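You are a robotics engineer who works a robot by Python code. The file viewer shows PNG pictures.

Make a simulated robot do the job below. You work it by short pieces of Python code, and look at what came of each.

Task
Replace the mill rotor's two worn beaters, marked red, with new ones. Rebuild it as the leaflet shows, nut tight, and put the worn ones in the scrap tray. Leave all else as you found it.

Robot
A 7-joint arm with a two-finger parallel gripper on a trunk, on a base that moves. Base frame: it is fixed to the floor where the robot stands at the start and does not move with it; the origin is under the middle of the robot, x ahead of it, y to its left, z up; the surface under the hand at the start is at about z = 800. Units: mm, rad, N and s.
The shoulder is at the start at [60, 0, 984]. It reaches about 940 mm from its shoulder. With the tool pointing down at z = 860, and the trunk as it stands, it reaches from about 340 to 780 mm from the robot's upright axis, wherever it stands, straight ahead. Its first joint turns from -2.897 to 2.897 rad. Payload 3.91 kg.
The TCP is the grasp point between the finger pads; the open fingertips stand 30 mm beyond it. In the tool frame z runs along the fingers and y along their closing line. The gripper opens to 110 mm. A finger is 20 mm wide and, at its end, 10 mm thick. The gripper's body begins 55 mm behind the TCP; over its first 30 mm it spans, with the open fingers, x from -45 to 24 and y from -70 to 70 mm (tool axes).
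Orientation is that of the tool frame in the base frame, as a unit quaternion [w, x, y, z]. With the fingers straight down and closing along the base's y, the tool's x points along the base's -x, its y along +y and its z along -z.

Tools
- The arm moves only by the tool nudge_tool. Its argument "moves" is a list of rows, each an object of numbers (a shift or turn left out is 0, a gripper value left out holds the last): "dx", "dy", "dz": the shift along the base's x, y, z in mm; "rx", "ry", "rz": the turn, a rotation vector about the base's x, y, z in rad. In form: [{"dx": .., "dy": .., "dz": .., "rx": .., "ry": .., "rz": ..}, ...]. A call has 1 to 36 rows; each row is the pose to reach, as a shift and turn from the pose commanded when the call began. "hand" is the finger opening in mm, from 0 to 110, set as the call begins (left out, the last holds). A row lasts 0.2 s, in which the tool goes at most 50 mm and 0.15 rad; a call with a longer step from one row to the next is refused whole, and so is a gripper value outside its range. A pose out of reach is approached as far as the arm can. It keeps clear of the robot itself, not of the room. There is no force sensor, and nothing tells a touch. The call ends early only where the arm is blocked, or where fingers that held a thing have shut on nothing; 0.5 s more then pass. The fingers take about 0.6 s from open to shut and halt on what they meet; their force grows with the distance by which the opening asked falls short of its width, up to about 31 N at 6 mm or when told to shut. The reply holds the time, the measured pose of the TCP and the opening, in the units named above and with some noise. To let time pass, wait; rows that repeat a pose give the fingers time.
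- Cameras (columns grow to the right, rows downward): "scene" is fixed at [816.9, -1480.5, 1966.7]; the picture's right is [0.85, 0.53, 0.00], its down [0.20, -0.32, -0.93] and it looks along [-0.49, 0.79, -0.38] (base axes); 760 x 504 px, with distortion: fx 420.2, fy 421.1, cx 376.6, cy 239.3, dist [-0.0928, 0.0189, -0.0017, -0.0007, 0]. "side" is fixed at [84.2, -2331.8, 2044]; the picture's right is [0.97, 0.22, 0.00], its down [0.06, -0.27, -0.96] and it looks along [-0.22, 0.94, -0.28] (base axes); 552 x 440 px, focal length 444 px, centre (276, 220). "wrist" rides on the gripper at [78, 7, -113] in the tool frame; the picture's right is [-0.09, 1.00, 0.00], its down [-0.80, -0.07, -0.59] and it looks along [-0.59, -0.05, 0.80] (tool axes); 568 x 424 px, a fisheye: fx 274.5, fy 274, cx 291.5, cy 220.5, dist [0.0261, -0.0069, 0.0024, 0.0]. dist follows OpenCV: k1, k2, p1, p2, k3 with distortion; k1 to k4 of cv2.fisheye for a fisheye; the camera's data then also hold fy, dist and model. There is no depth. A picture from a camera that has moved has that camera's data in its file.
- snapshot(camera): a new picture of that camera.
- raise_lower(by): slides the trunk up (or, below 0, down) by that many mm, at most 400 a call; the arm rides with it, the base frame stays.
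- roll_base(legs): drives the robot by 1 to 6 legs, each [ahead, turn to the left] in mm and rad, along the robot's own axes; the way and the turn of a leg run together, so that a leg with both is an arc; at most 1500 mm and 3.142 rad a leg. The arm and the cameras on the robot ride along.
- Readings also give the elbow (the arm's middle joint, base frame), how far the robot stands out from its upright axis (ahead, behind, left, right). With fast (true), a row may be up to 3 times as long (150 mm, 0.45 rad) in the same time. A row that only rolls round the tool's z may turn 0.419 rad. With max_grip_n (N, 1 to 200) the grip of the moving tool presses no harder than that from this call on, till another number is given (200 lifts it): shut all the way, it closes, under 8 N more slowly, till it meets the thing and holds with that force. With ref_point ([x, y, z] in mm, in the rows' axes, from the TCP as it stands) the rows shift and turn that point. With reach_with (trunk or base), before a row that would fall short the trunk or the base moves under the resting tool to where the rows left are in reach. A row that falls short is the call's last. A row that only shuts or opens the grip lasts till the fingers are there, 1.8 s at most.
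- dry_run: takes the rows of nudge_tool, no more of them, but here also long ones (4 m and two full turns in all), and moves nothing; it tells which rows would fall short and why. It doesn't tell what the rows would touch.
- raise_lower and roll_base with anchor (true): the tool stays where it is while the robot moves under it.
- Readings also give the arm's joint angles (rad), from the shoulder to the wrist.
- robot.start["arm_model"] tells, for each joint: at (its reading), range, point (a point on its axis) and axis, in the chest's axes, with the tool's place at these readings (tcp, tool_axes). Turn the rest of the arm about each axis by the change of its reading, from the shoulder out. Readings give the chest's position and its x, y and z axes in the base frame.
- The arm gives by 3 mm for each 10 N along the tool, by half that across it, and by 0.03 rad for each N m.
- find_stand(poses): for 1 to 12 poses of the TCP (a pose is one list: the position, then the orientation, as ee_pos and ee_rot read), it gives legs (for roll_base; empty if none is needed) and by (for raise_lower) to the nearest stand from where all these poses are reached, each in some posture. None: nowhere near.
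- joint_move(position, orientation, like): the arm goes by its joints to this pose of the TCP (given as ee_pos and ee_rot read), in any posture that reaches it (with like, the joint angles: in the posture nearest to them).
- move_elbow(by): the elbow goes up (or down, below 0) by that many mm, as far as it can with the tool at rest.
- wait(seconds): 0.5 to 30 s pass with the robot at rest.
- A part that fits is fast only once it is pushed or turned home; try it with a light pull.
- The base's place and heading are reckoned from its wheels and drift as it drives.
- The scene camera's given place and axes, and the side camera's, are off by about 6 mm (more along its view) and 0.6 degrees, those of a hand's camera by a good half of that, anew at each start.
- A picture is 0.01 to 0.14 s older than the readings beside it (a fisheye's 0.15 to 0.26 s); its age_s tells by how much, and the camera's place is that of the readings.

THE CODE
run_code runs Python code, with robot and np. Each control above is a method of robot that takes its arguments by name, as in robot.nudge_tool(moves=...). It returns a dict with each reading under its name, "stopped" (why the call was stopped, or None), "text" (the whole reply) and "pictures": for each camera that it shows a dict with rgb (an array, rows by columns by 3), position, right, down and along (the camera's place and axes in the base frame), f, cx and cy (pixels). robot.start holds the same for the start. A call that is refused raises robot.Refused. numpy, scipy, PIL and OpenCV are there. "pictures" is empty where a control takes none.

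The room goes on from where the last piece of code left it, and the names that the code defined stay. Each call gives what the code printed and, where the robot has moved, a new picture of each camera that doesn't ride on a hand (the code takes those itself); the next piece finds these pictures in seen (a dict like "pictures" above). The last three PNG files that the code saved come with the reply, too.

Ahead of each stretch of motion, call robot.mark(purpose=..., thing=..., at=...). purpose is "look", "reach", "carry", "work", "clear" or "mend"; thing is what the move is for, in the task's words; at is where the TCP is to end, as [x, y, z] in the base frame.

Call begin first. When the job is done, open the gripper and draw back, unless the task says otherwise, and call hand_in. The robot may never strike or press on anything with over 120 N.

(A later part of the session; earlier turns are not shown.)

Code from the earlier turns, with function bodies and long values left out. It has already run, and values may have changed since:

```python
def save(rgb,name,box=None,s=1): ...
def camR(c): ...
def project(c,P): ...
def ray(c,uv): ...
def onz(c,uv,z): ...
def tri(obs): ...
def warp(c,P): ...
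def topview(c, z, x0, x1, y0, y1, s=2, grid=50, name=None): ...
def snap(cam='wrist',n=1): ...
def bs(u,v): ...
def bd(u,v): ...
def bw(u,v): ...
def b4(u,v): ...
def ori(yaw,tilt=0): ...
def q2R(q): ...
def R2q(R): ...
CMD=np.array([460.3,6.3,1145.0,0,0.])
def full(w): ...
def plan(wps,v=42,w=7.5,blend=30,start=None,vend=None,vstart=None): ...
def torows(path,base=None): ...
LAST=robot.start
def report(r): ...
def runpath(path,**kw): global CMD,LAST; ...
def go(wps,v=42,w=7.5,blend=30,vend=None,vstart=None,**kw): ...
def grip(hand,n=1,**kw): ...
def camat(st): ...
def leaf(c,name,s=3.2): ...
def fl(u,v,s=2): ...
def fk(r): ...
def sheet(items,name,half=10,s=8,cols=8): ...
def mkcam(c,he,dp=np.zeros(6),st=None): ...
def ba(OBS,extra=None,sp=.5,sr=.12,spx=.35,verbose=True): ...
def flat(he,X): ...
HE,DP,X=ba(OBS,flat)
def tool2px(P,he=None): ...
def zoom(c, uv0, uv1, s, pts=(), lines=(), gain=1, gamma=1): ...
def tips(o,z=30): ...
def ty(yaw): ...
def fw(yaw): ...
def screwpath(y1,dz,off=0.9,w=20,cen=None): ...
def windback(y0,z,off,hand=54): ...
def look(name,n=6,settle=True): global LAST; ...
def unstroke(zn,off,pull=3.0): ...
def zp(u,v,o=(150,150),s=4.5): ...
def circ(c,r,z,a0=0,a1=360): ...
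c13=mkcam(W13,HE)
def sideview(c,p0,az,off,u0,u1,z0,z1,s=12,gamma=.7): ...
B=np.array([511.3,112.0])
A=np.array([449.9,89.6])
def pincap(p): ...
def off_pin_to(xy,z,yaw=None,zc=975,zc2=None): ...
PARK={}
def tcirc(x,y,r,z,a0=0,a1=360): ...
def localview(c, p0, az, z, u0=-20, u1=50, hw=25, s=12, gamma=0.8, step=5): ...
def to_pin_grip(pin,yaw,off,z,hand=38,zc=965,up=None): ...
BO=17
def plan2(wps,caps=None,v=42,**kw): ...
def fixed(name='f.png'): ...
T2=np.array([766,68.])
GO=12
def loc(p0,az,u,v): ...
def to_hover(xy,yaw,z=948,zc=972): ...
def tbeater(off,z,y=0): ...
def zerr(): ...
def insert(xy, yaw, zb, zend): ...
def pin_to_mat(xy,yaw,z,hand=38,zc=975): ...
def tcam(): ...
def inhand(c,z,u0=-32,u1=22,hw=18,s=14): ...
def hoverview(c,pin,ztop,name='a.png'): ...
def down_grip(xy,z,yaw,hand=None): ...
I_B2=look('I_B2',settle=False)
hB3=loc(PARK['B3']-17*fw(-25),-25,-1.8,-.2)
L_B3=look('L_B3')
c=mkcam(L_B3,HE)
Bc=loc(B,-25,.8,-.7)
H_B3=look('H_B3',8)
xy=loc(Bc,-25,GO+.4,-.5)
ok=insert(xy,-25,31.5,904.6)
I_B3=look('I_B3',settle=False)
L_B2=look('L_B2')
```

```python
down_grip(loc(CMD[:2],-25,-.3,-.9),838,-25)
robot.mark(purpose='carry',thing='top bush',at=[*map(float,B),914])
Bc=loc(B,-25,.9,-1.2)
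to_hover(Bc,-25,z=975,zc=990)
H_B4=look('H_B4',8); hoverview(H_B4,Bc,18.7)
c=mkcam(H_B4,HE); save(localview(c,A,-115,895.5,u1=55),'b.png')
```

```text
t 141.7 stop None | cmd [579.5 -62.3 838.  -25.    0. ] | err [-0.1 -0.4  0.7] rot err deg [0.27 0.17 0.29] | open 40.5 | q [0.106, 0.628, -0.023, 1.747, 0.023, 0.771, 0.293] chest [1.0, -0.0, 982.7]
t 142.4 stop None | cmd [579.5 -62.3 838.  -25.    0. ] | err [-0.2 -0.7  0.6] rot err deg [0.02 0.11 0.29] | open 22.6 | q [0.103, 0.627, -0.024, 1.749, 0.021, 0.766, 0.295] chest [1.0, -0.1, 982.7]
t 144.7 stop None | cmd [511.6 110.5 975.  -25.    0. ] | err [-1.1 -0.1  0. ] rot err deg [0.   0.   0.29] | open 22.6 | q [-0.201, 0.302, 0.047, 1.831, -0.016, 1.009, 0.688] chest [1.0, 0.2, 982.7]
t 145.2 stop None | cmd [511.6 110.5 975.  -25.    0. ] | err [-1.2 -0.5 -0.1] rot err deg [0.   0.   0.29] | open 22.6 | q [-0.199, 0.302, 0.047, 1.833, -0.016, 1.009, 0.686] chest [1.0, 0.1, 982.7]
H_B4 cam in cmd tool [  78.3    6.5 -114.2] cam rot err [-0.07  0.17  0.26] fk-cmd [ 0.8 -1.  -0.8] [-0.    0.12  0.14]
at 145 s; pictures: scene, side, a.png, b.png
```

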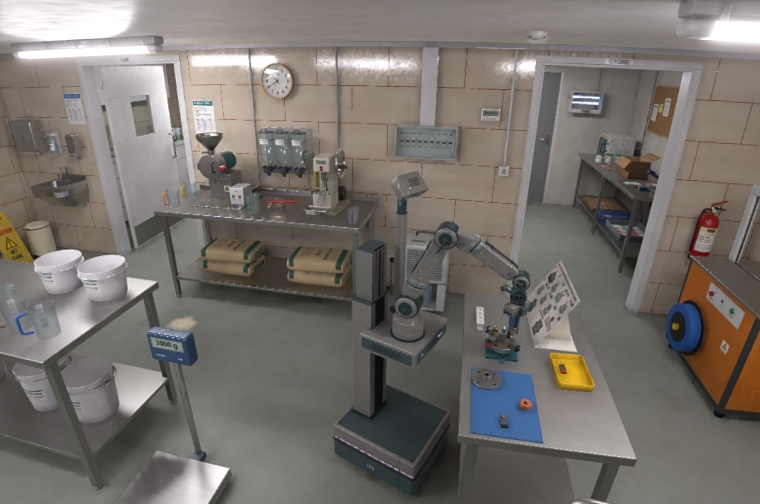

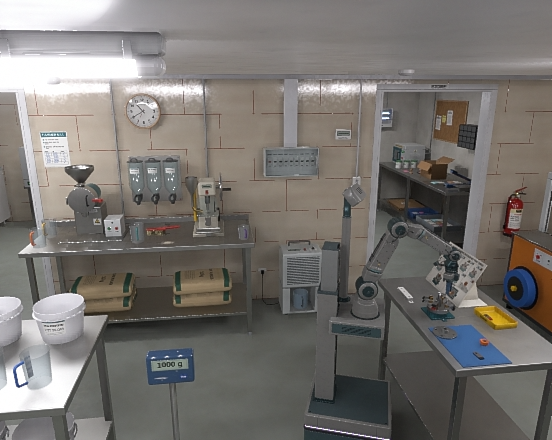

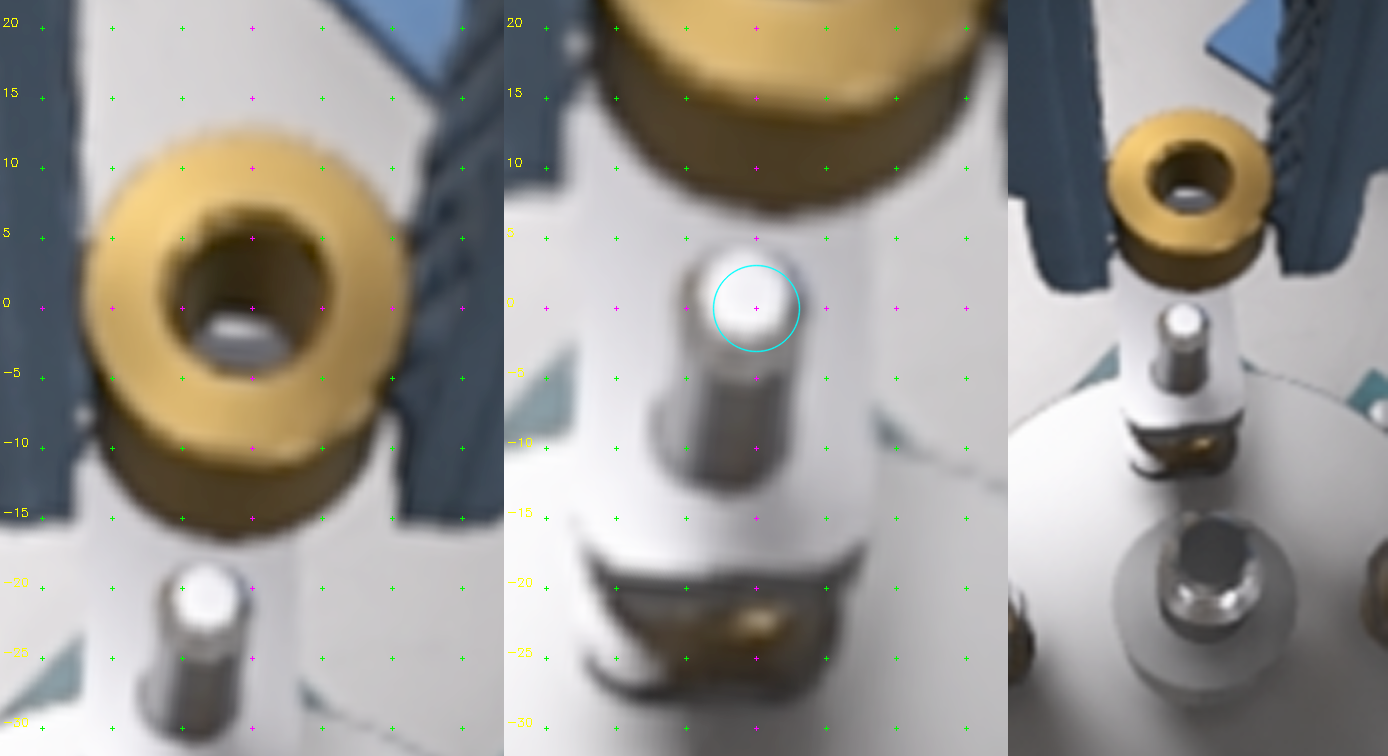

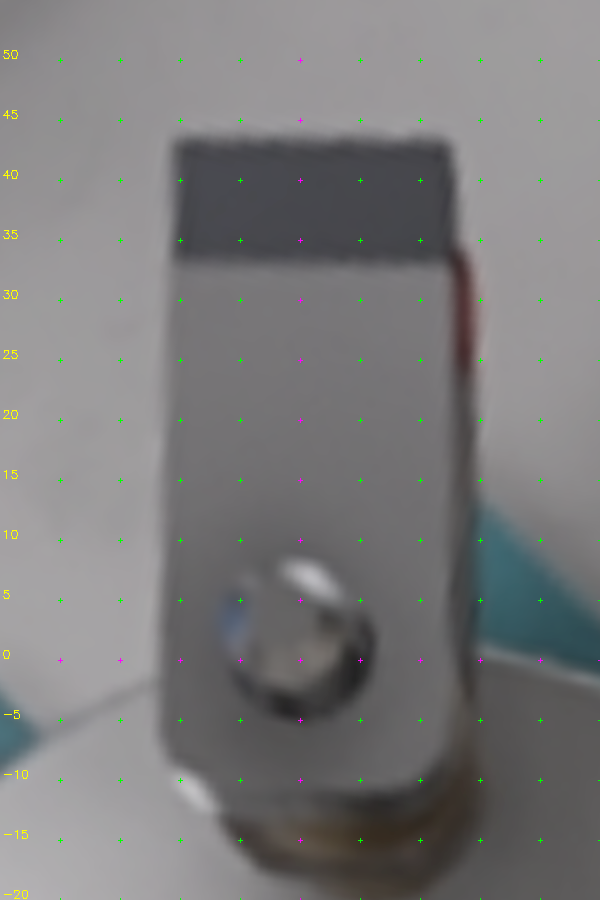

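```python
xy=loc(Bc,-25,-.1,.3)
ok=insert(xy,-25,32.7,913.9)
I_B4=look('I_B4',settle=False)
save(zoom(I_B4,(210,170),(350,330),5,gamma=.7),'b.png')
assert ok and zerr()<3
robot.mark(purpose='clear',thing='top bush',at=[float(CMD[0]),float(CMD[1]),914])
grip(40)
xyA=A+BO*fw(-115)
robot.mark(purpose='reach',thing='sound beater on the near right pin',at=[*map(float,xyA),918])
p=plan2([[CMD[0],CMD[1],958,-27],[495,80,985,-65],[*xyA,972,-112],[*xyA,952,-115]],blend=[(14,20),(25,25),(20,15)])
runpath(p)
L_A4=look('L_A4',8); c=mkcam(L_A4,HE)
save(np.hstack([localview(c,A,-115,895.5,hw=19),localview(c,A,-115,906.6,hw=19)]),'a.png'); save(L_A4['rgb'][::-1,::-1],'c.png',s=2)
```

```text
t 146.8 stop None | cmd [511.6 110.8 930.7 -25.    0. ] | err [ 0.2 -0.6  0. ] rot err deg [0.02 0.11 0.29] | open 22.6 | q [-0.202, 0.36, 0.045, 1.888, -0.019, 0.894, 0.691] chest [1.0, 0.1, 982.7]
t 147.7 stop None | cmd [511.6 110.8 913.9 -25.    0. ] | err [-1.1 -0.3  1.1] rot err deg [0.05 0.22 0.29] | open 22.6 | q [-0.201, 0.384, 0.045, 1.908, -0.019, 0.852, 0.689] chest [0.9, 0.3, 982.7]
zerr 0.019610733624858767
I_B4 cam in cmd tool [  78.7    7.  -114.3] cam rot err [0.12 0.25 0.24] fk-cmd [ 0.7 -0.5 -0.6] [0.11 0.14 0.16]
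t 148.3 stop None | cmd [511.6 110.8 913.9 -25.    0. ] | err [ 0.3 -0.8  0.9] rot err deg [0.05 0.22 0.29] | open 39.9 | q [-0.201, 0.386, 0.045, 1.906, -0.019, 0.853, 0.688] chest [0.9, 0.2, 982.7]
t 151.5 stop None | cmd [ 442.7   74.2  952.  -115.     0. ] | err [ 1.8  0.4 -0.7] rot err deg [-0.13 -0.22 -0.07] | open 39.9 | q [-0.358, 0.161, -0.183, 2.11, 0.038, 0.873, 2.162] chest [1.1, 0.2, 982.7]
t 152.0 stop None | cmd [ 442.7   74.2  952.  -115.     0. ] | err [ 1.5  0.  -0.5] rot err deg [-0.13 -0.22  0.09] | open 39.9 | q [-0.358, 0.161, -0.183, 2.11, 0.038, 0.873, 2.161] chest [0.9, 0.1, 982.7]
L_A4 cam in cmd tool [  79.2    7.4 -114.5] cam rot err [ 0.11 -0.    0.11] fk-cmd [ 1.1 -0.4 -0.9] [ 0.01 -0.04 -0.07]
at 152 s; pictures: scene, side, b.png, a.png, c.png
```

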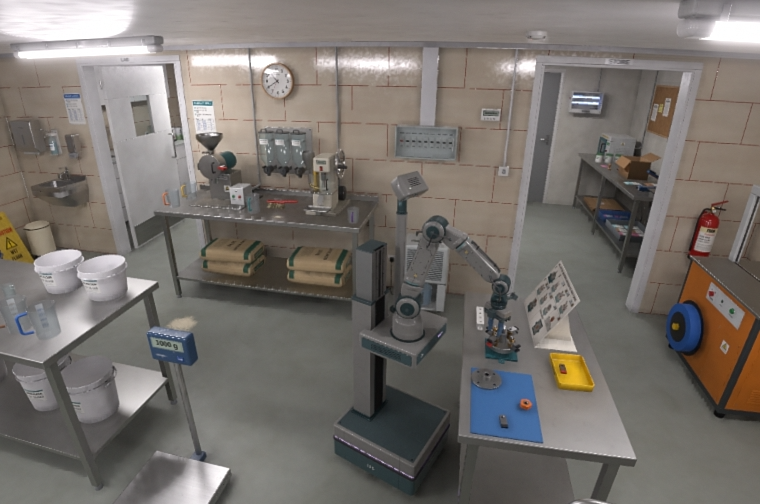

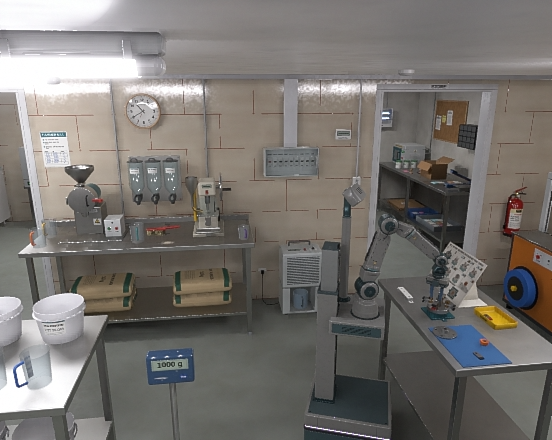

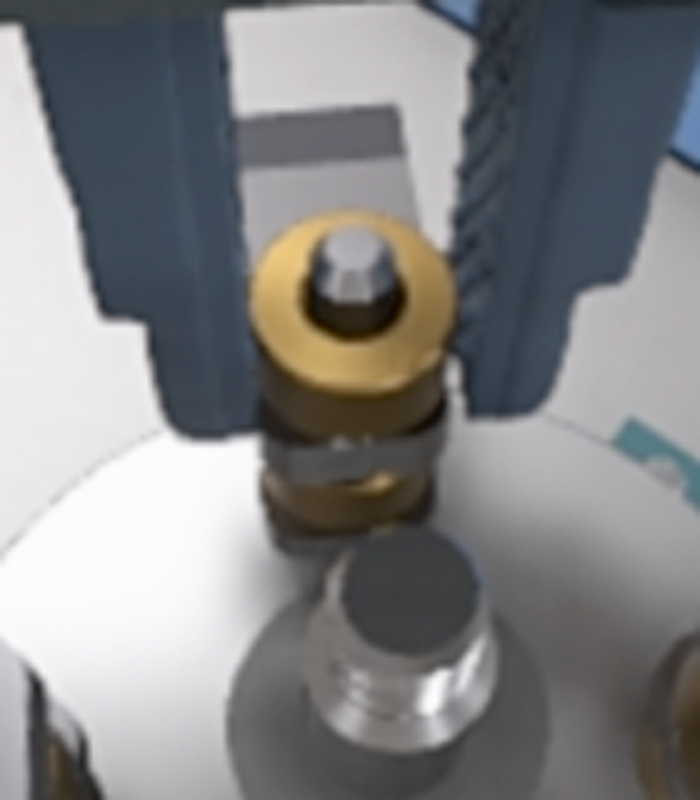

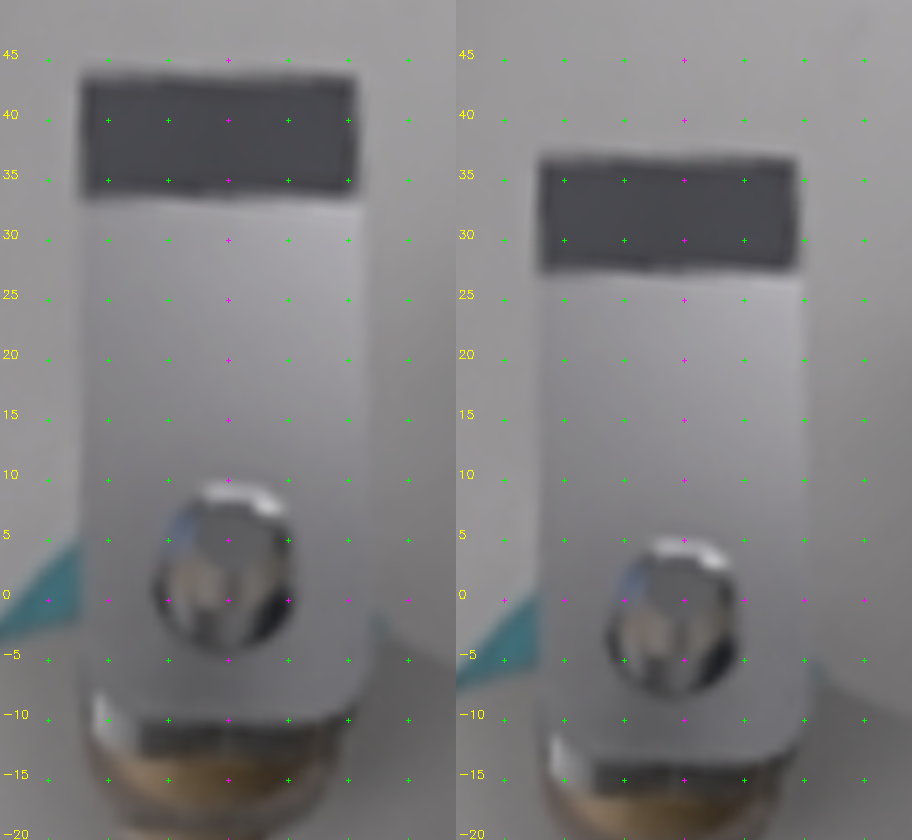

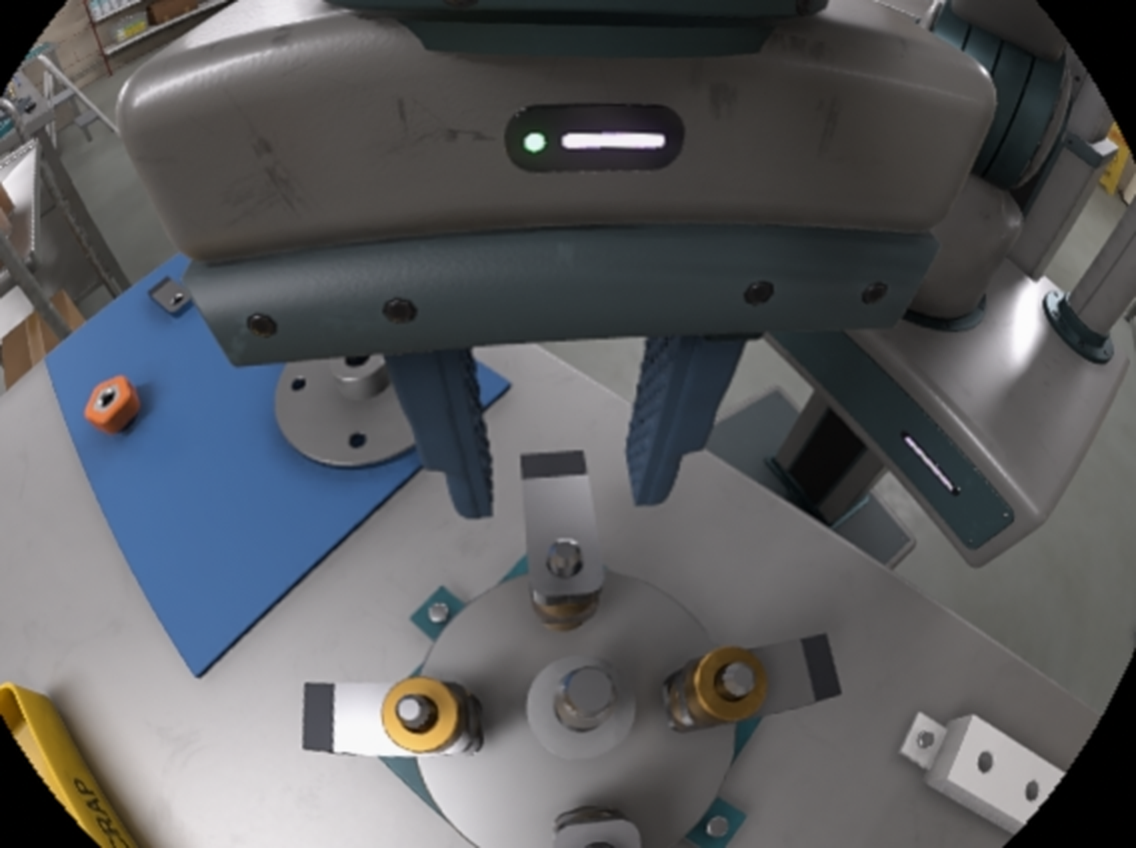

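```python
Ac=loc(A,-115,.4,.4)
down_grip(Ac+BO*fw(-115),918.6,-115)
PARK['A4']=np.array([618,-66.]); PARK['A3']=np.array([562,-25.])
robot.mark(purpose='carry',thing='sound beater of the near right pin',at=[618,-66,838])
off_pin_to(PARK['A4'],837.5,zc=978,zc2=965)
P_A4=look('P_A4',settle=False)
save(P_A4['rgb'][::-1,::-1],'a.png',s=2); fixed()
```

```text
t 153.4 stop None | cmd [ 442.9   73.7  918.6 -115.     0. ] | err [ 1.  -0.8 -1.5] rot err deg [-0.1  -0.06 -0.07] | open 39.9 | q [-0.349, 0.218, -0.18, 2.15, 0.056, 0.777, 2.142] chest [0.9, 0.1, 982.7]
t 153.9 stop None | cmd [ 442.9   73.7  918.6 -115.     0. ] | err [ 0.9 -0.5 -1.5] rot err deg [-0.1  -0.06  0.09] | open 23.1 | q [-0.349, 0.218, -0.18, 2.15, 0.056, 0.777, 2.142] chest [0.9, 0.1, 982.7]
t 156.8 stop None | cmd [ 618.   -66.   837.5 -115.     0. ] | err [-0.4  1.2  2.6] rot err deg [-0.1  -0.06 -0.07] | open 23.1 | q [-0.019, 0.717, -0.195, 1.588, 0.168, 0.853, 1.768] chest [-0.6, -0.7, 984.7]
P_A4 cam in cmd tool [  80.4    7.1 -115.9] cam rot err [-0.02  0.08  0.06] fk-cmd [0.6 0.3 2.6] [-0.08 -0.03 -0.05]
at 157 s; pictures: scene, side, a.png, f.png
```

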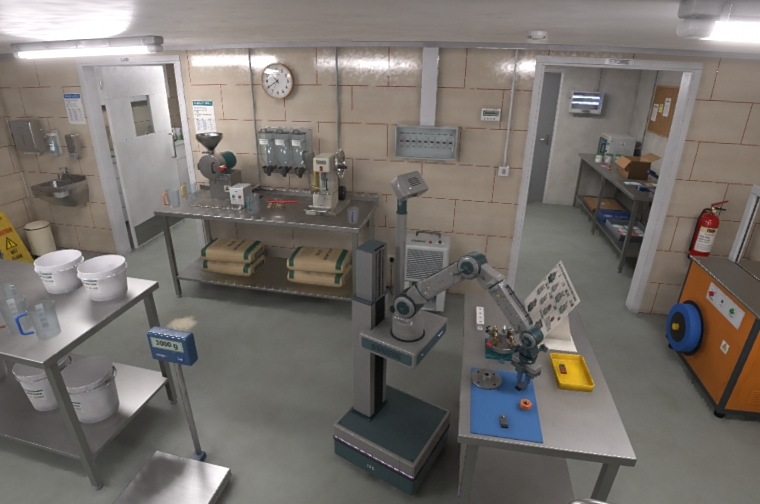

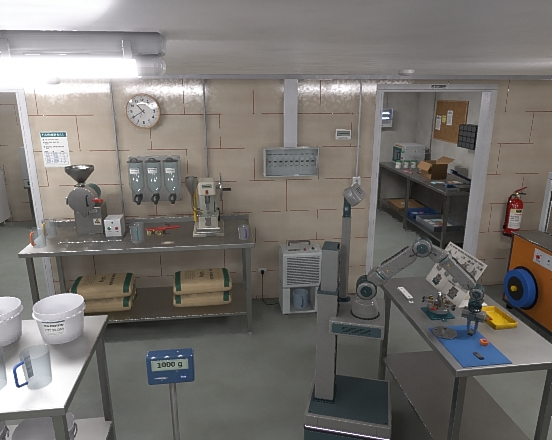

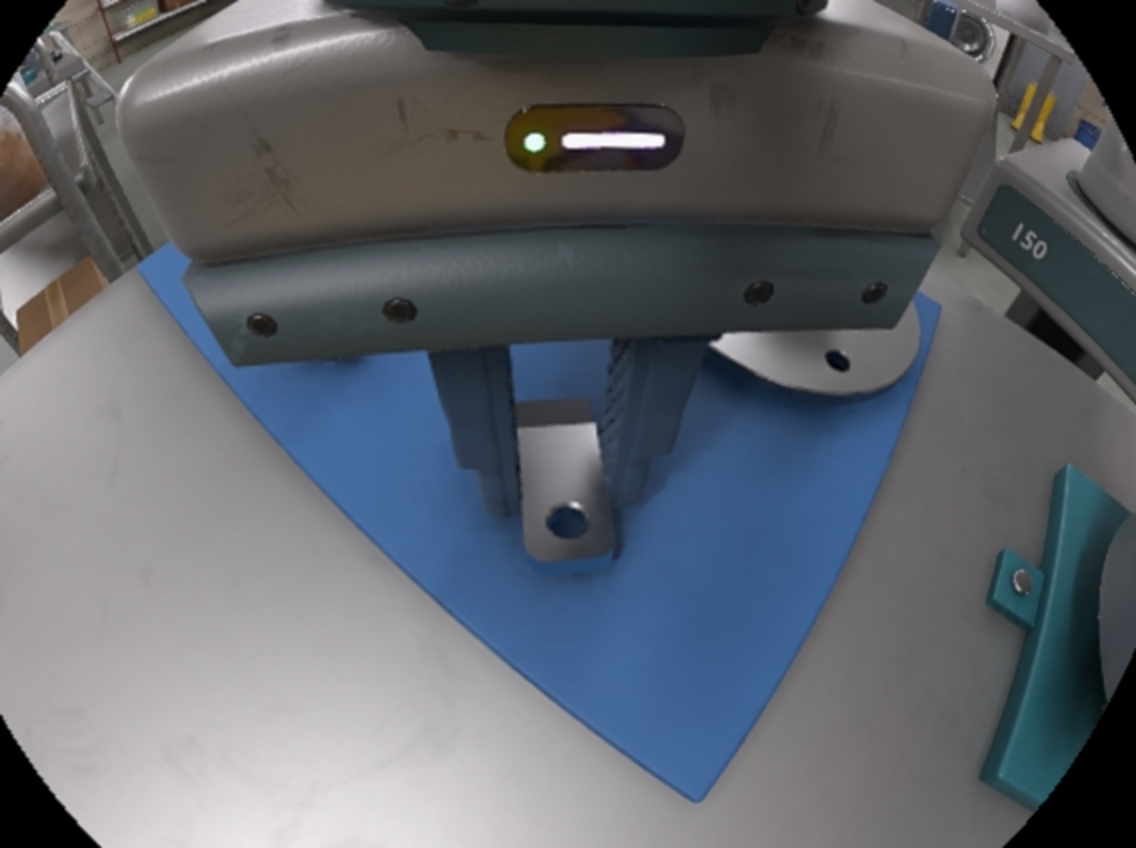

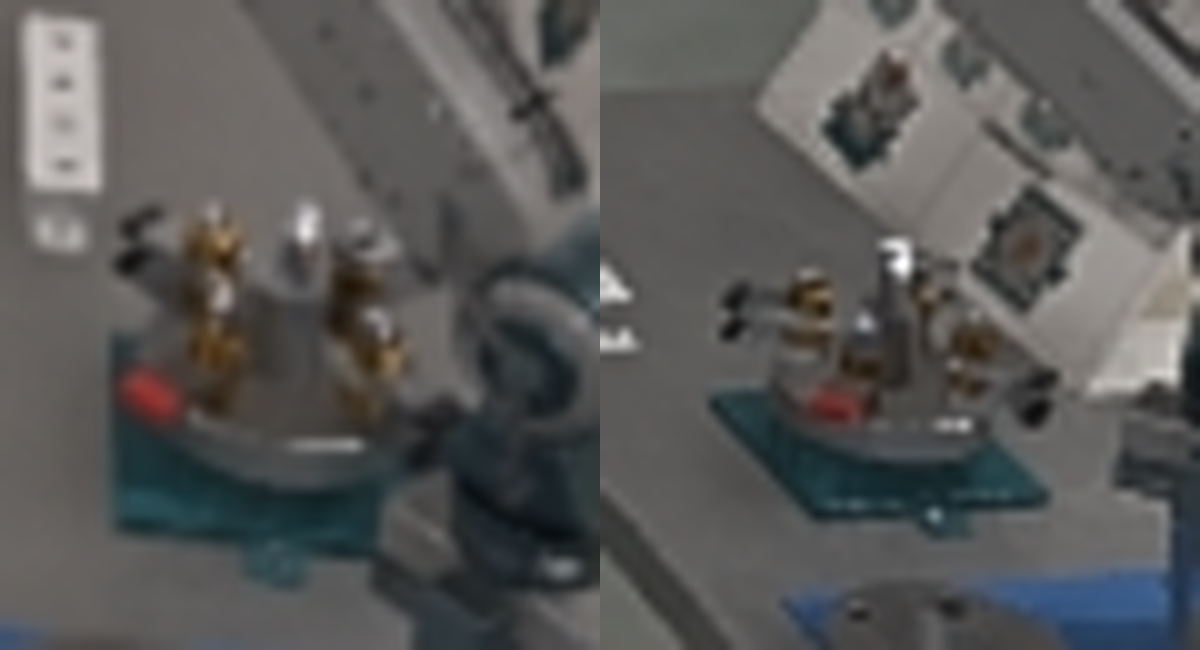

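```python
robot.mark(purpose='clear',thing='sound beater of the near right pin',at=[618,-66,838])
runpath([full([*PARK['A4'],838.5,-115])]*2,hand=40)
R_A4=look('R_A4',settle=False)
robot.mark(purpose='reach',thing='bush on the near right pin',at=[*map(float,Ac),906.5])
def mat_to_pin(xy,yaw,z=945,zc=980):
    p=plan2([[CMD[0],CMD[1],zc-15,CMD[3]],[*xy,zc,yaw],[*xy,z,yaw]],blend=[(85,60),(40,25)],v1=.1); return runpath(p)
mat_to_pin(Ac,-115)
L_A3=look('L_A3'); c=mkcam(L_A3,HE)
save(np.hstack([localview(c,Ac,-115,887.5,hw=19),localview(c,Ac,-115,873.5,hw=19),localview(c,Ac,-115,906.6,hw=19)]),'a.png')
```

```text
t 157.4 stop None | cmd [ 618.   -66.   838.5 -115.     0. ] | err [-0.7  0.   0.5] rot err deg [-0.28  0.23 -0.16] | open 39.8 | q [-0.019, 0.717, -0.197, 1.592, 0.166, 0.852, 1.768] chest [-0.2, -0.9, 984.4]
R_A4 cam in cmd tool [  78.9    7.1 -113.6] cam rot err [-0.14  0.22 -0.03] fk-cmd [-0.7 -1.2  0. ] [-0.22  0.19 -0.09]
t 160.0 stop None | cmd [ 450.1   89.1  945.  -115.     0. ] | err [ 0.4 -0.2  0.1] rot err deg [-0.22  0.13 -0.16] | open 39.8 | q [-0.386, 0.199, -0.178, 2.084, 0.042, 0.866, 2.194] chest [-0.1, -0.8, 984.5]
t 160.5 stop None | cmd [ 450.1   89.1  945.  -115.     0. ] | err [ 0.5 -0.3  0.4] rot err deg [-0.22  0.13 -0.16] | open 39.8 | q [-0.386, 0.197, -0.176, 2.084, 0.042, 0.866, 2.192] chest [-0.2, -0.8, 984.5]
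L_A3 cam in cmd tool [  79.7    7.1 -114.4] cam rot err [-0.08  0.18 -0.06] fk-cmd [0.1 0.  1.4] [-0.15  0.08  0.05]
at 161 s; pictures: scene, side, a.png
```

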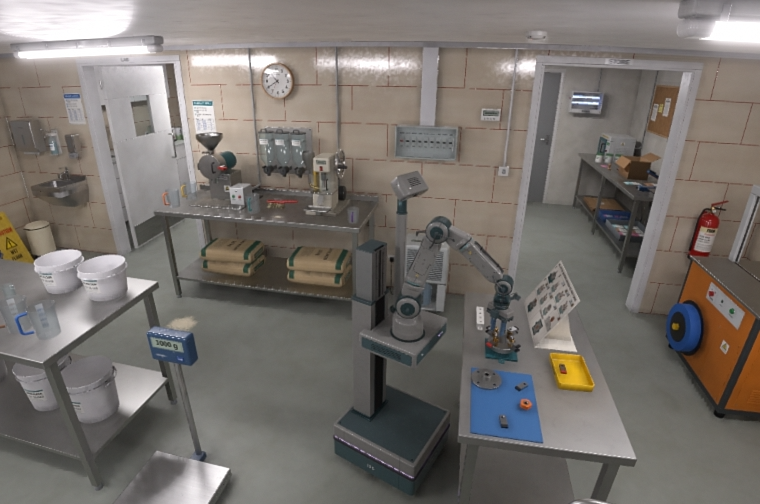

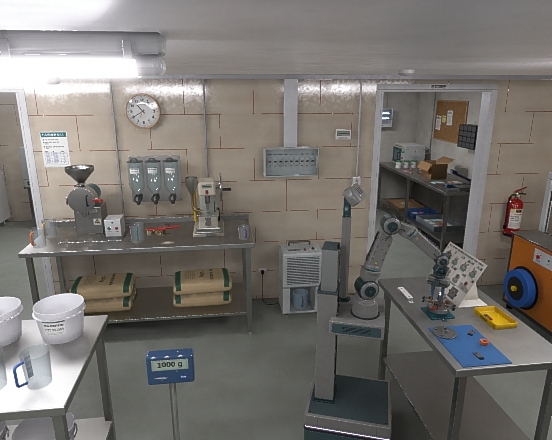

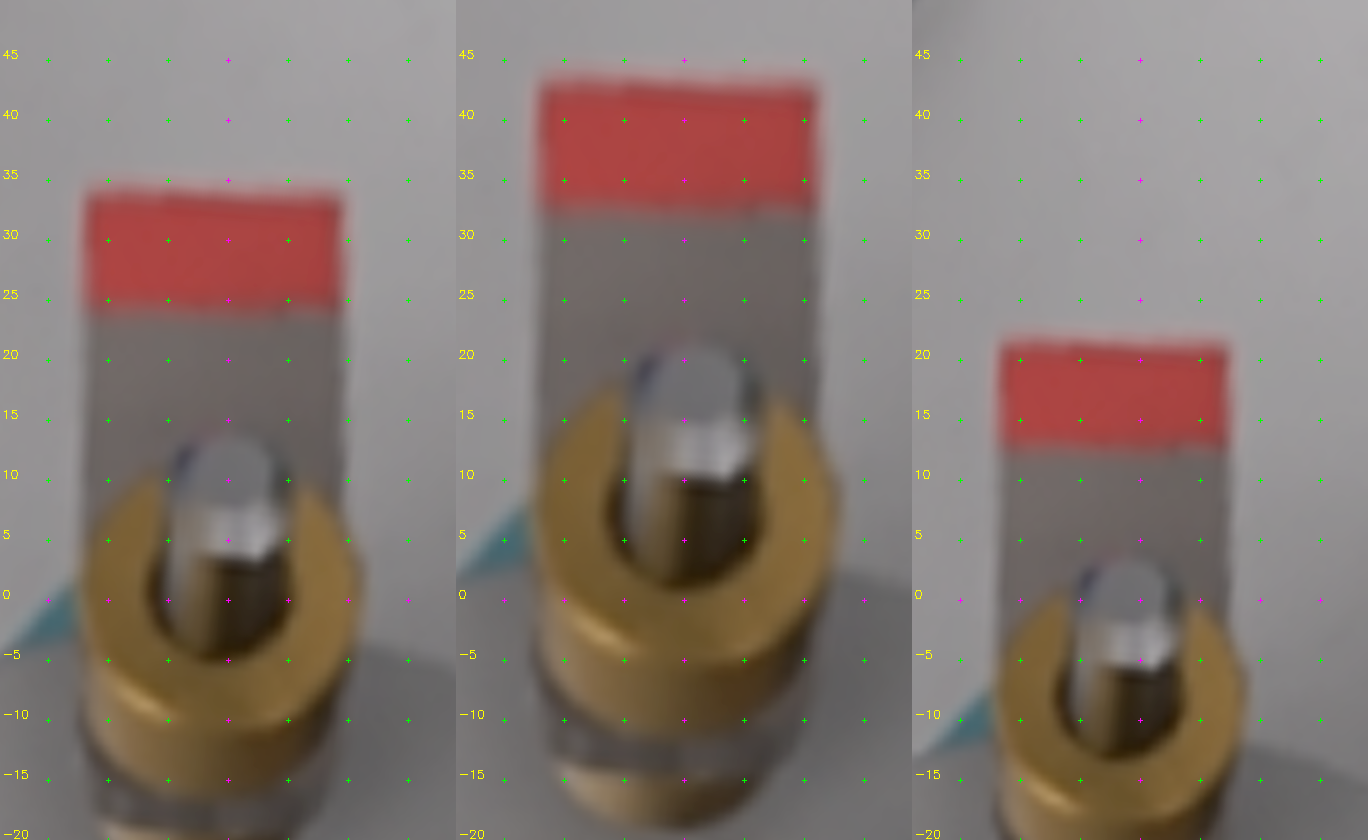

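```python
Ac=loc(Ac,-115,.5,.5)
down_grip(Ac,907,-115)
robot.mark(purpose='carry',thing='bush of the near right pin',at=[562,-25,838])
off_pin_to(PARK['A3'],837.3,zc=978,zc2=965)
P_A3=look('P_A3',settle=False); print(zerr())
assert 21<LAST['opening']<26
save(P_A3['rgb'][::-1,::-1],'a.png',s=2); fixed()
```

```text
t 162.0 stop None | cmd [ 450.3   88.4  907.  -115.     0. ] | err [ 0.4 -0.3  1.4] rot err deg [-0.22  0.13 -0.16] | open 39.8 | q [-0.375, 0.264, -0.173, 2.128, 0.061, 0.757, 2.171] chest [-0.2, -0.9, 984.5]
t 162.5 stop None | cmd [ 450.3   88.4  907.  -115.     0. ] | err [ 0.3 -0.1  1.4] rot err deg [-0.22  0.13 -0.16] | open 22.8 | q [-0.377, 0.264, -0.173, 2.129, 0.061, 0.757, 2.173] chest [-0.2, -0.8, 984.5]
t 165.5 stop None | cmd [ 562.   -25.   837.3 -115.     0. ] | err [ 0.7 -1.5  0. ] rot err deg [-0.22  0.13 -0.16] | open 22.4 | q [-0.096, 0.597, -0.19, 1.824, 0.152, 0.737, 1.834] chest [-0.5, -0.8, 984.4]
P_A3 cam in cmd tool [  79.8    7.2 -116. ] cam rot err [-0.19  0.09 -0.12] fk-cmd [ 0.2 -1.5  1.2] [-0.24  0.12 -0.11]
0.35828407165763565
at 166 s; pictures: scene, side, a.png, f.png
```

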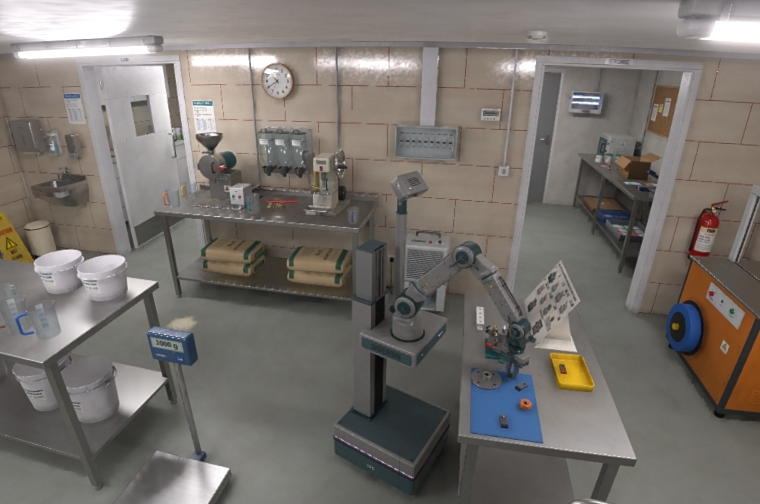

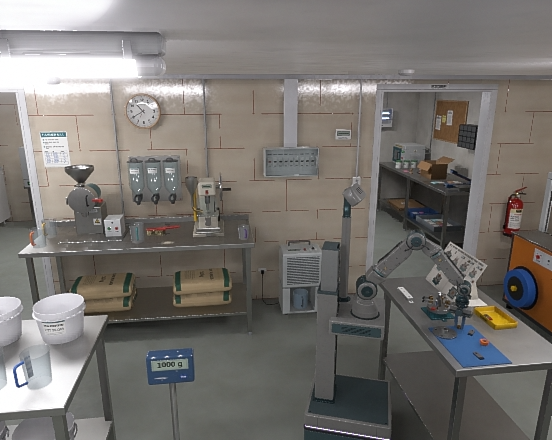

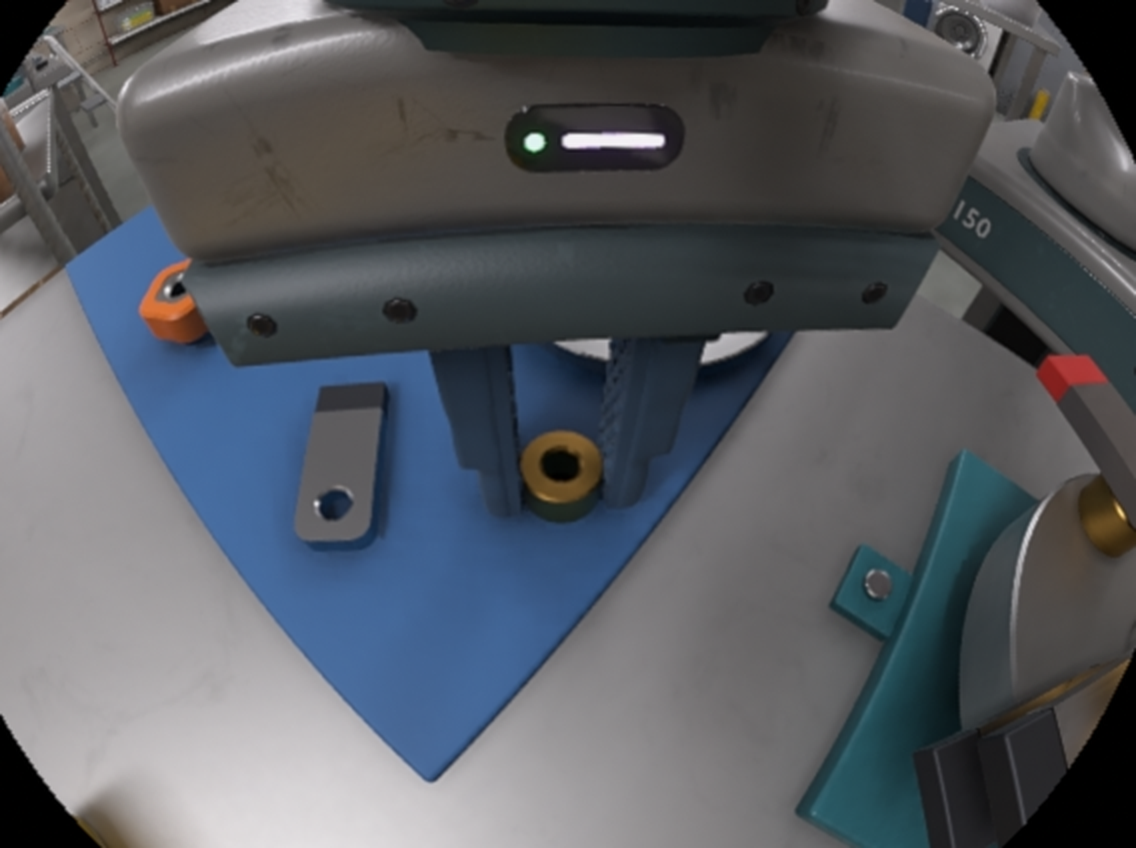

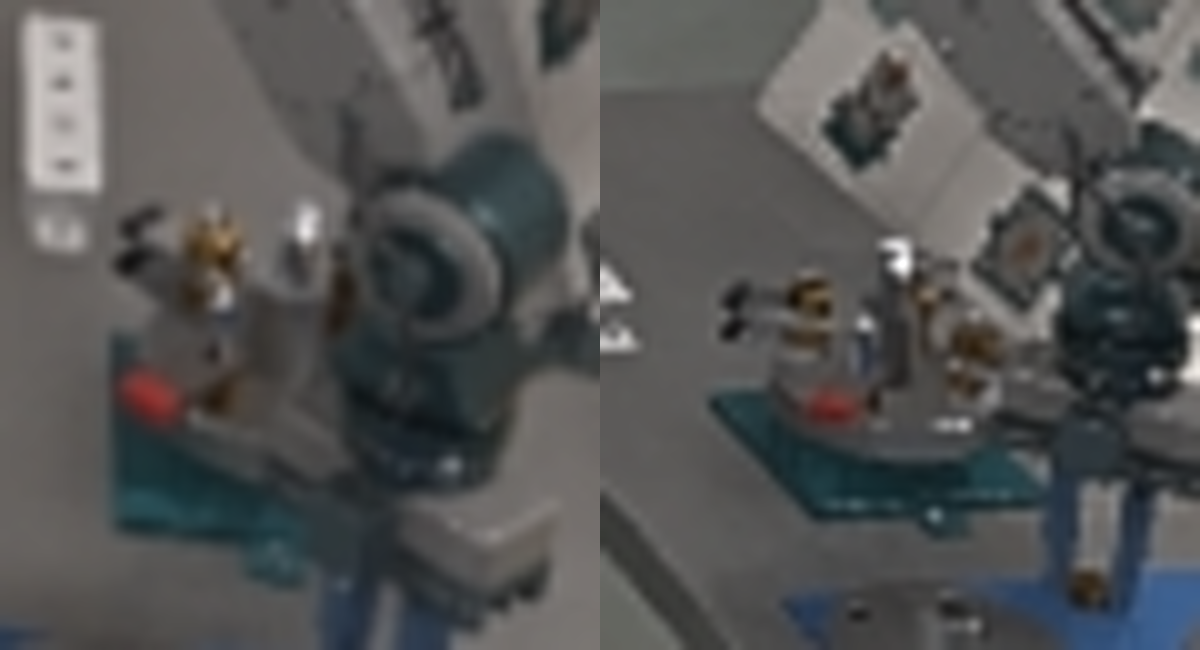

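```python
robot.mark(purpose='clear',thing='bush of the near right pin',at=[562,-25,838])
grip(40)
R_A3=look('R_A3',settle=False)
robot.mark(purpose='reach',thing='worn beater on the near right pin',at=[*map(float,Ac+BO*fw(-115)),896.5])
mat_to_pin(Ac+BO*fw(-115),-115,z=942)
L_A2=look('L_A2'); c=mkcam(L_A2,HE)
save(np.hstack([localview(c,Ac,-115,873.5,hw=19),localview(c,Ac,-115,906.6,hw=19)]),'a.png')
```

```text
t 166.3 stop None | cmd [ 562.   -25.   837.3 -115.     0. ] | err [ 0.4  0.1 -1. ] rot err deg [-0.22  0.13 -0.16] | open 40.3 | q [-0.096, 0.599, -0.19, 1.826, 0.152, 0.733, 1.833] chest [-0.2, -0.9, 984.3]
R_A3 cam in cmd tool [  78.7    7.  -113.2] cam rot err [-0.18  0.07 -0.06] fk-cmd [ 0.1 -1.8 -0.6] [-0.29  0.14 -0.07]
t 168.7 stop None | cmd [ 443.2   73.   942.  -115.     0. ] | err [-0.3  0.4 -0.5] rot err deg [ 0.    0.   -0.16] | open 40.3 | q [-0.351, 0.18, -0.182, 2.122, 0.045, 0.843, 2.152] chest [-0.1, -0.8, 984.3]
t 169.2 stop None | cmd [ 443.2   73.   942.  -115.     0. ] | err [-0.3  0.  -0.1] rot err deg [ 0.1   0.06 -0.16] | open 40.3 | q [-0.351, 0.18, -0.182, 2.122, 0.045, 0.845, 2.15] chest [-0.2, -0.8, 984.3]
L_A2 cam in cmd tool [  78.4    8.  -112.8] cam rot err [ 0.18  0.13 -0.13] fk-cmd [ 0.1 -1.7 -0.1] [ 0.05  0.12 -0.07]
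at 169 s; pictures: scene, side, a.png
```

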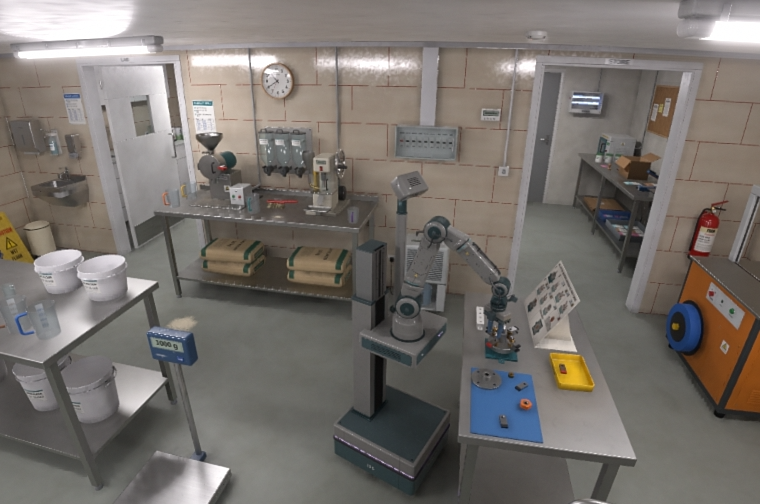

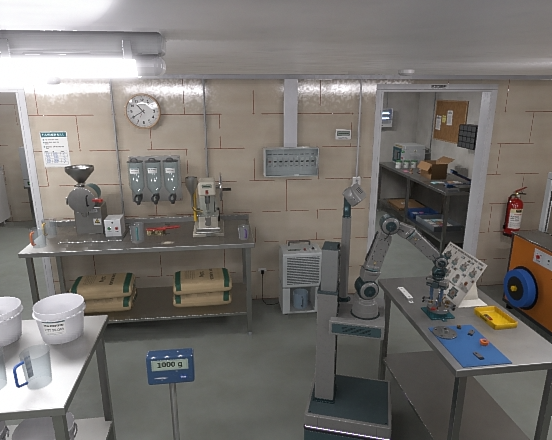

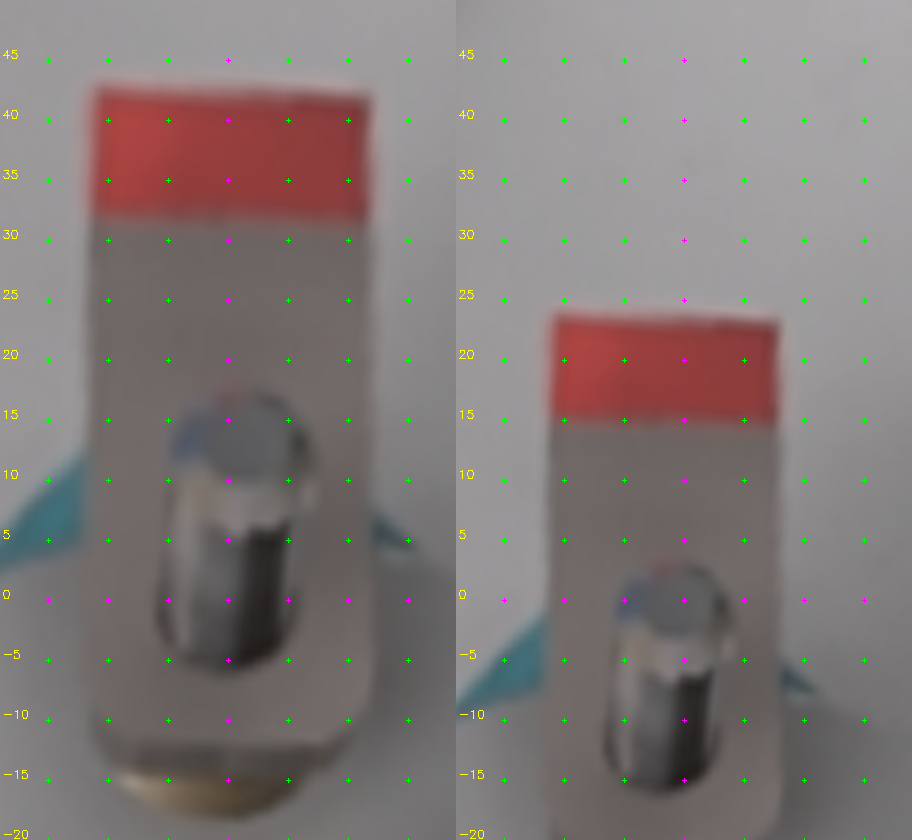

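```python
down_grip(loc(Ac,-115,BO-.2,0),896.4,-115.5)
p=plan2([[CMD[0],CMD[1],985,-115.5],[*T2,945,-70],[*T2,839.5,-70]],pincap,blend=[(32,35),(60,55)],v0=.15,v1=.08)
assert 'every row is in reach' in robot.dry_run(moves=torows(p))['text']
robot.mark(purpose='carry',thing='worn beater',at=[766,68,839.5])
runpath(p); print(zerr())
P_A2=look('P_A2',settle=False)
save(P_A2['rgb'][::-1,::-1],'b.png',s=2); fixed()
save(localview(c13,(603,-270),-65,813.3),'a.png')
```

```text
t 170.7 stop None | cmd [ 443.2   73.2  896.4 -115.5    0. ] | err [ 1.2 -1.8  0.9] rot err deg [ 0.04  0.16 -0.08] | open 40.3 | q [-0.342, 0.262, -0.176, 2.171, 0.072, 0.716, 2.136] chest [-0.1, -0.8, 984.3]
t 171.3 stop None | cmd [ 443.2   73.2  896.4 -115.5    0. ] | err [ 0.7 -1.7  1. ] rot err deg [ 0.04  0.16 -0.08] | open 23.1 | q [-0.344, 0.26, -0.176, 2.171, 0.07, 0.716, 2.136] chest [-0.2, -0.8, 984.3]
t 175.3 stop None | cmd [766.   68.  839.5 -70.    0. ] | err [ 0.7 -0.2  0.1] rot err deg [-0.03  0.16 -0.05] | open 23.1 | q [-0.113, 1.157, -0.054, 0.688, 0.051, 1.302, 1.3] chest [-0.2, -0.8, 984.3]
-0.19809701192411922
P_A2 cam in cmd tool [  78.4    7.6 -113.8] cam rot err [-0.09  0.32 -0.09] fk-cmd [-0.2 -1.3  0. ] [-0.04  0.25 -0.05]
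at 175 s; pictures: scene, side, b.png, f.png, a.png
```

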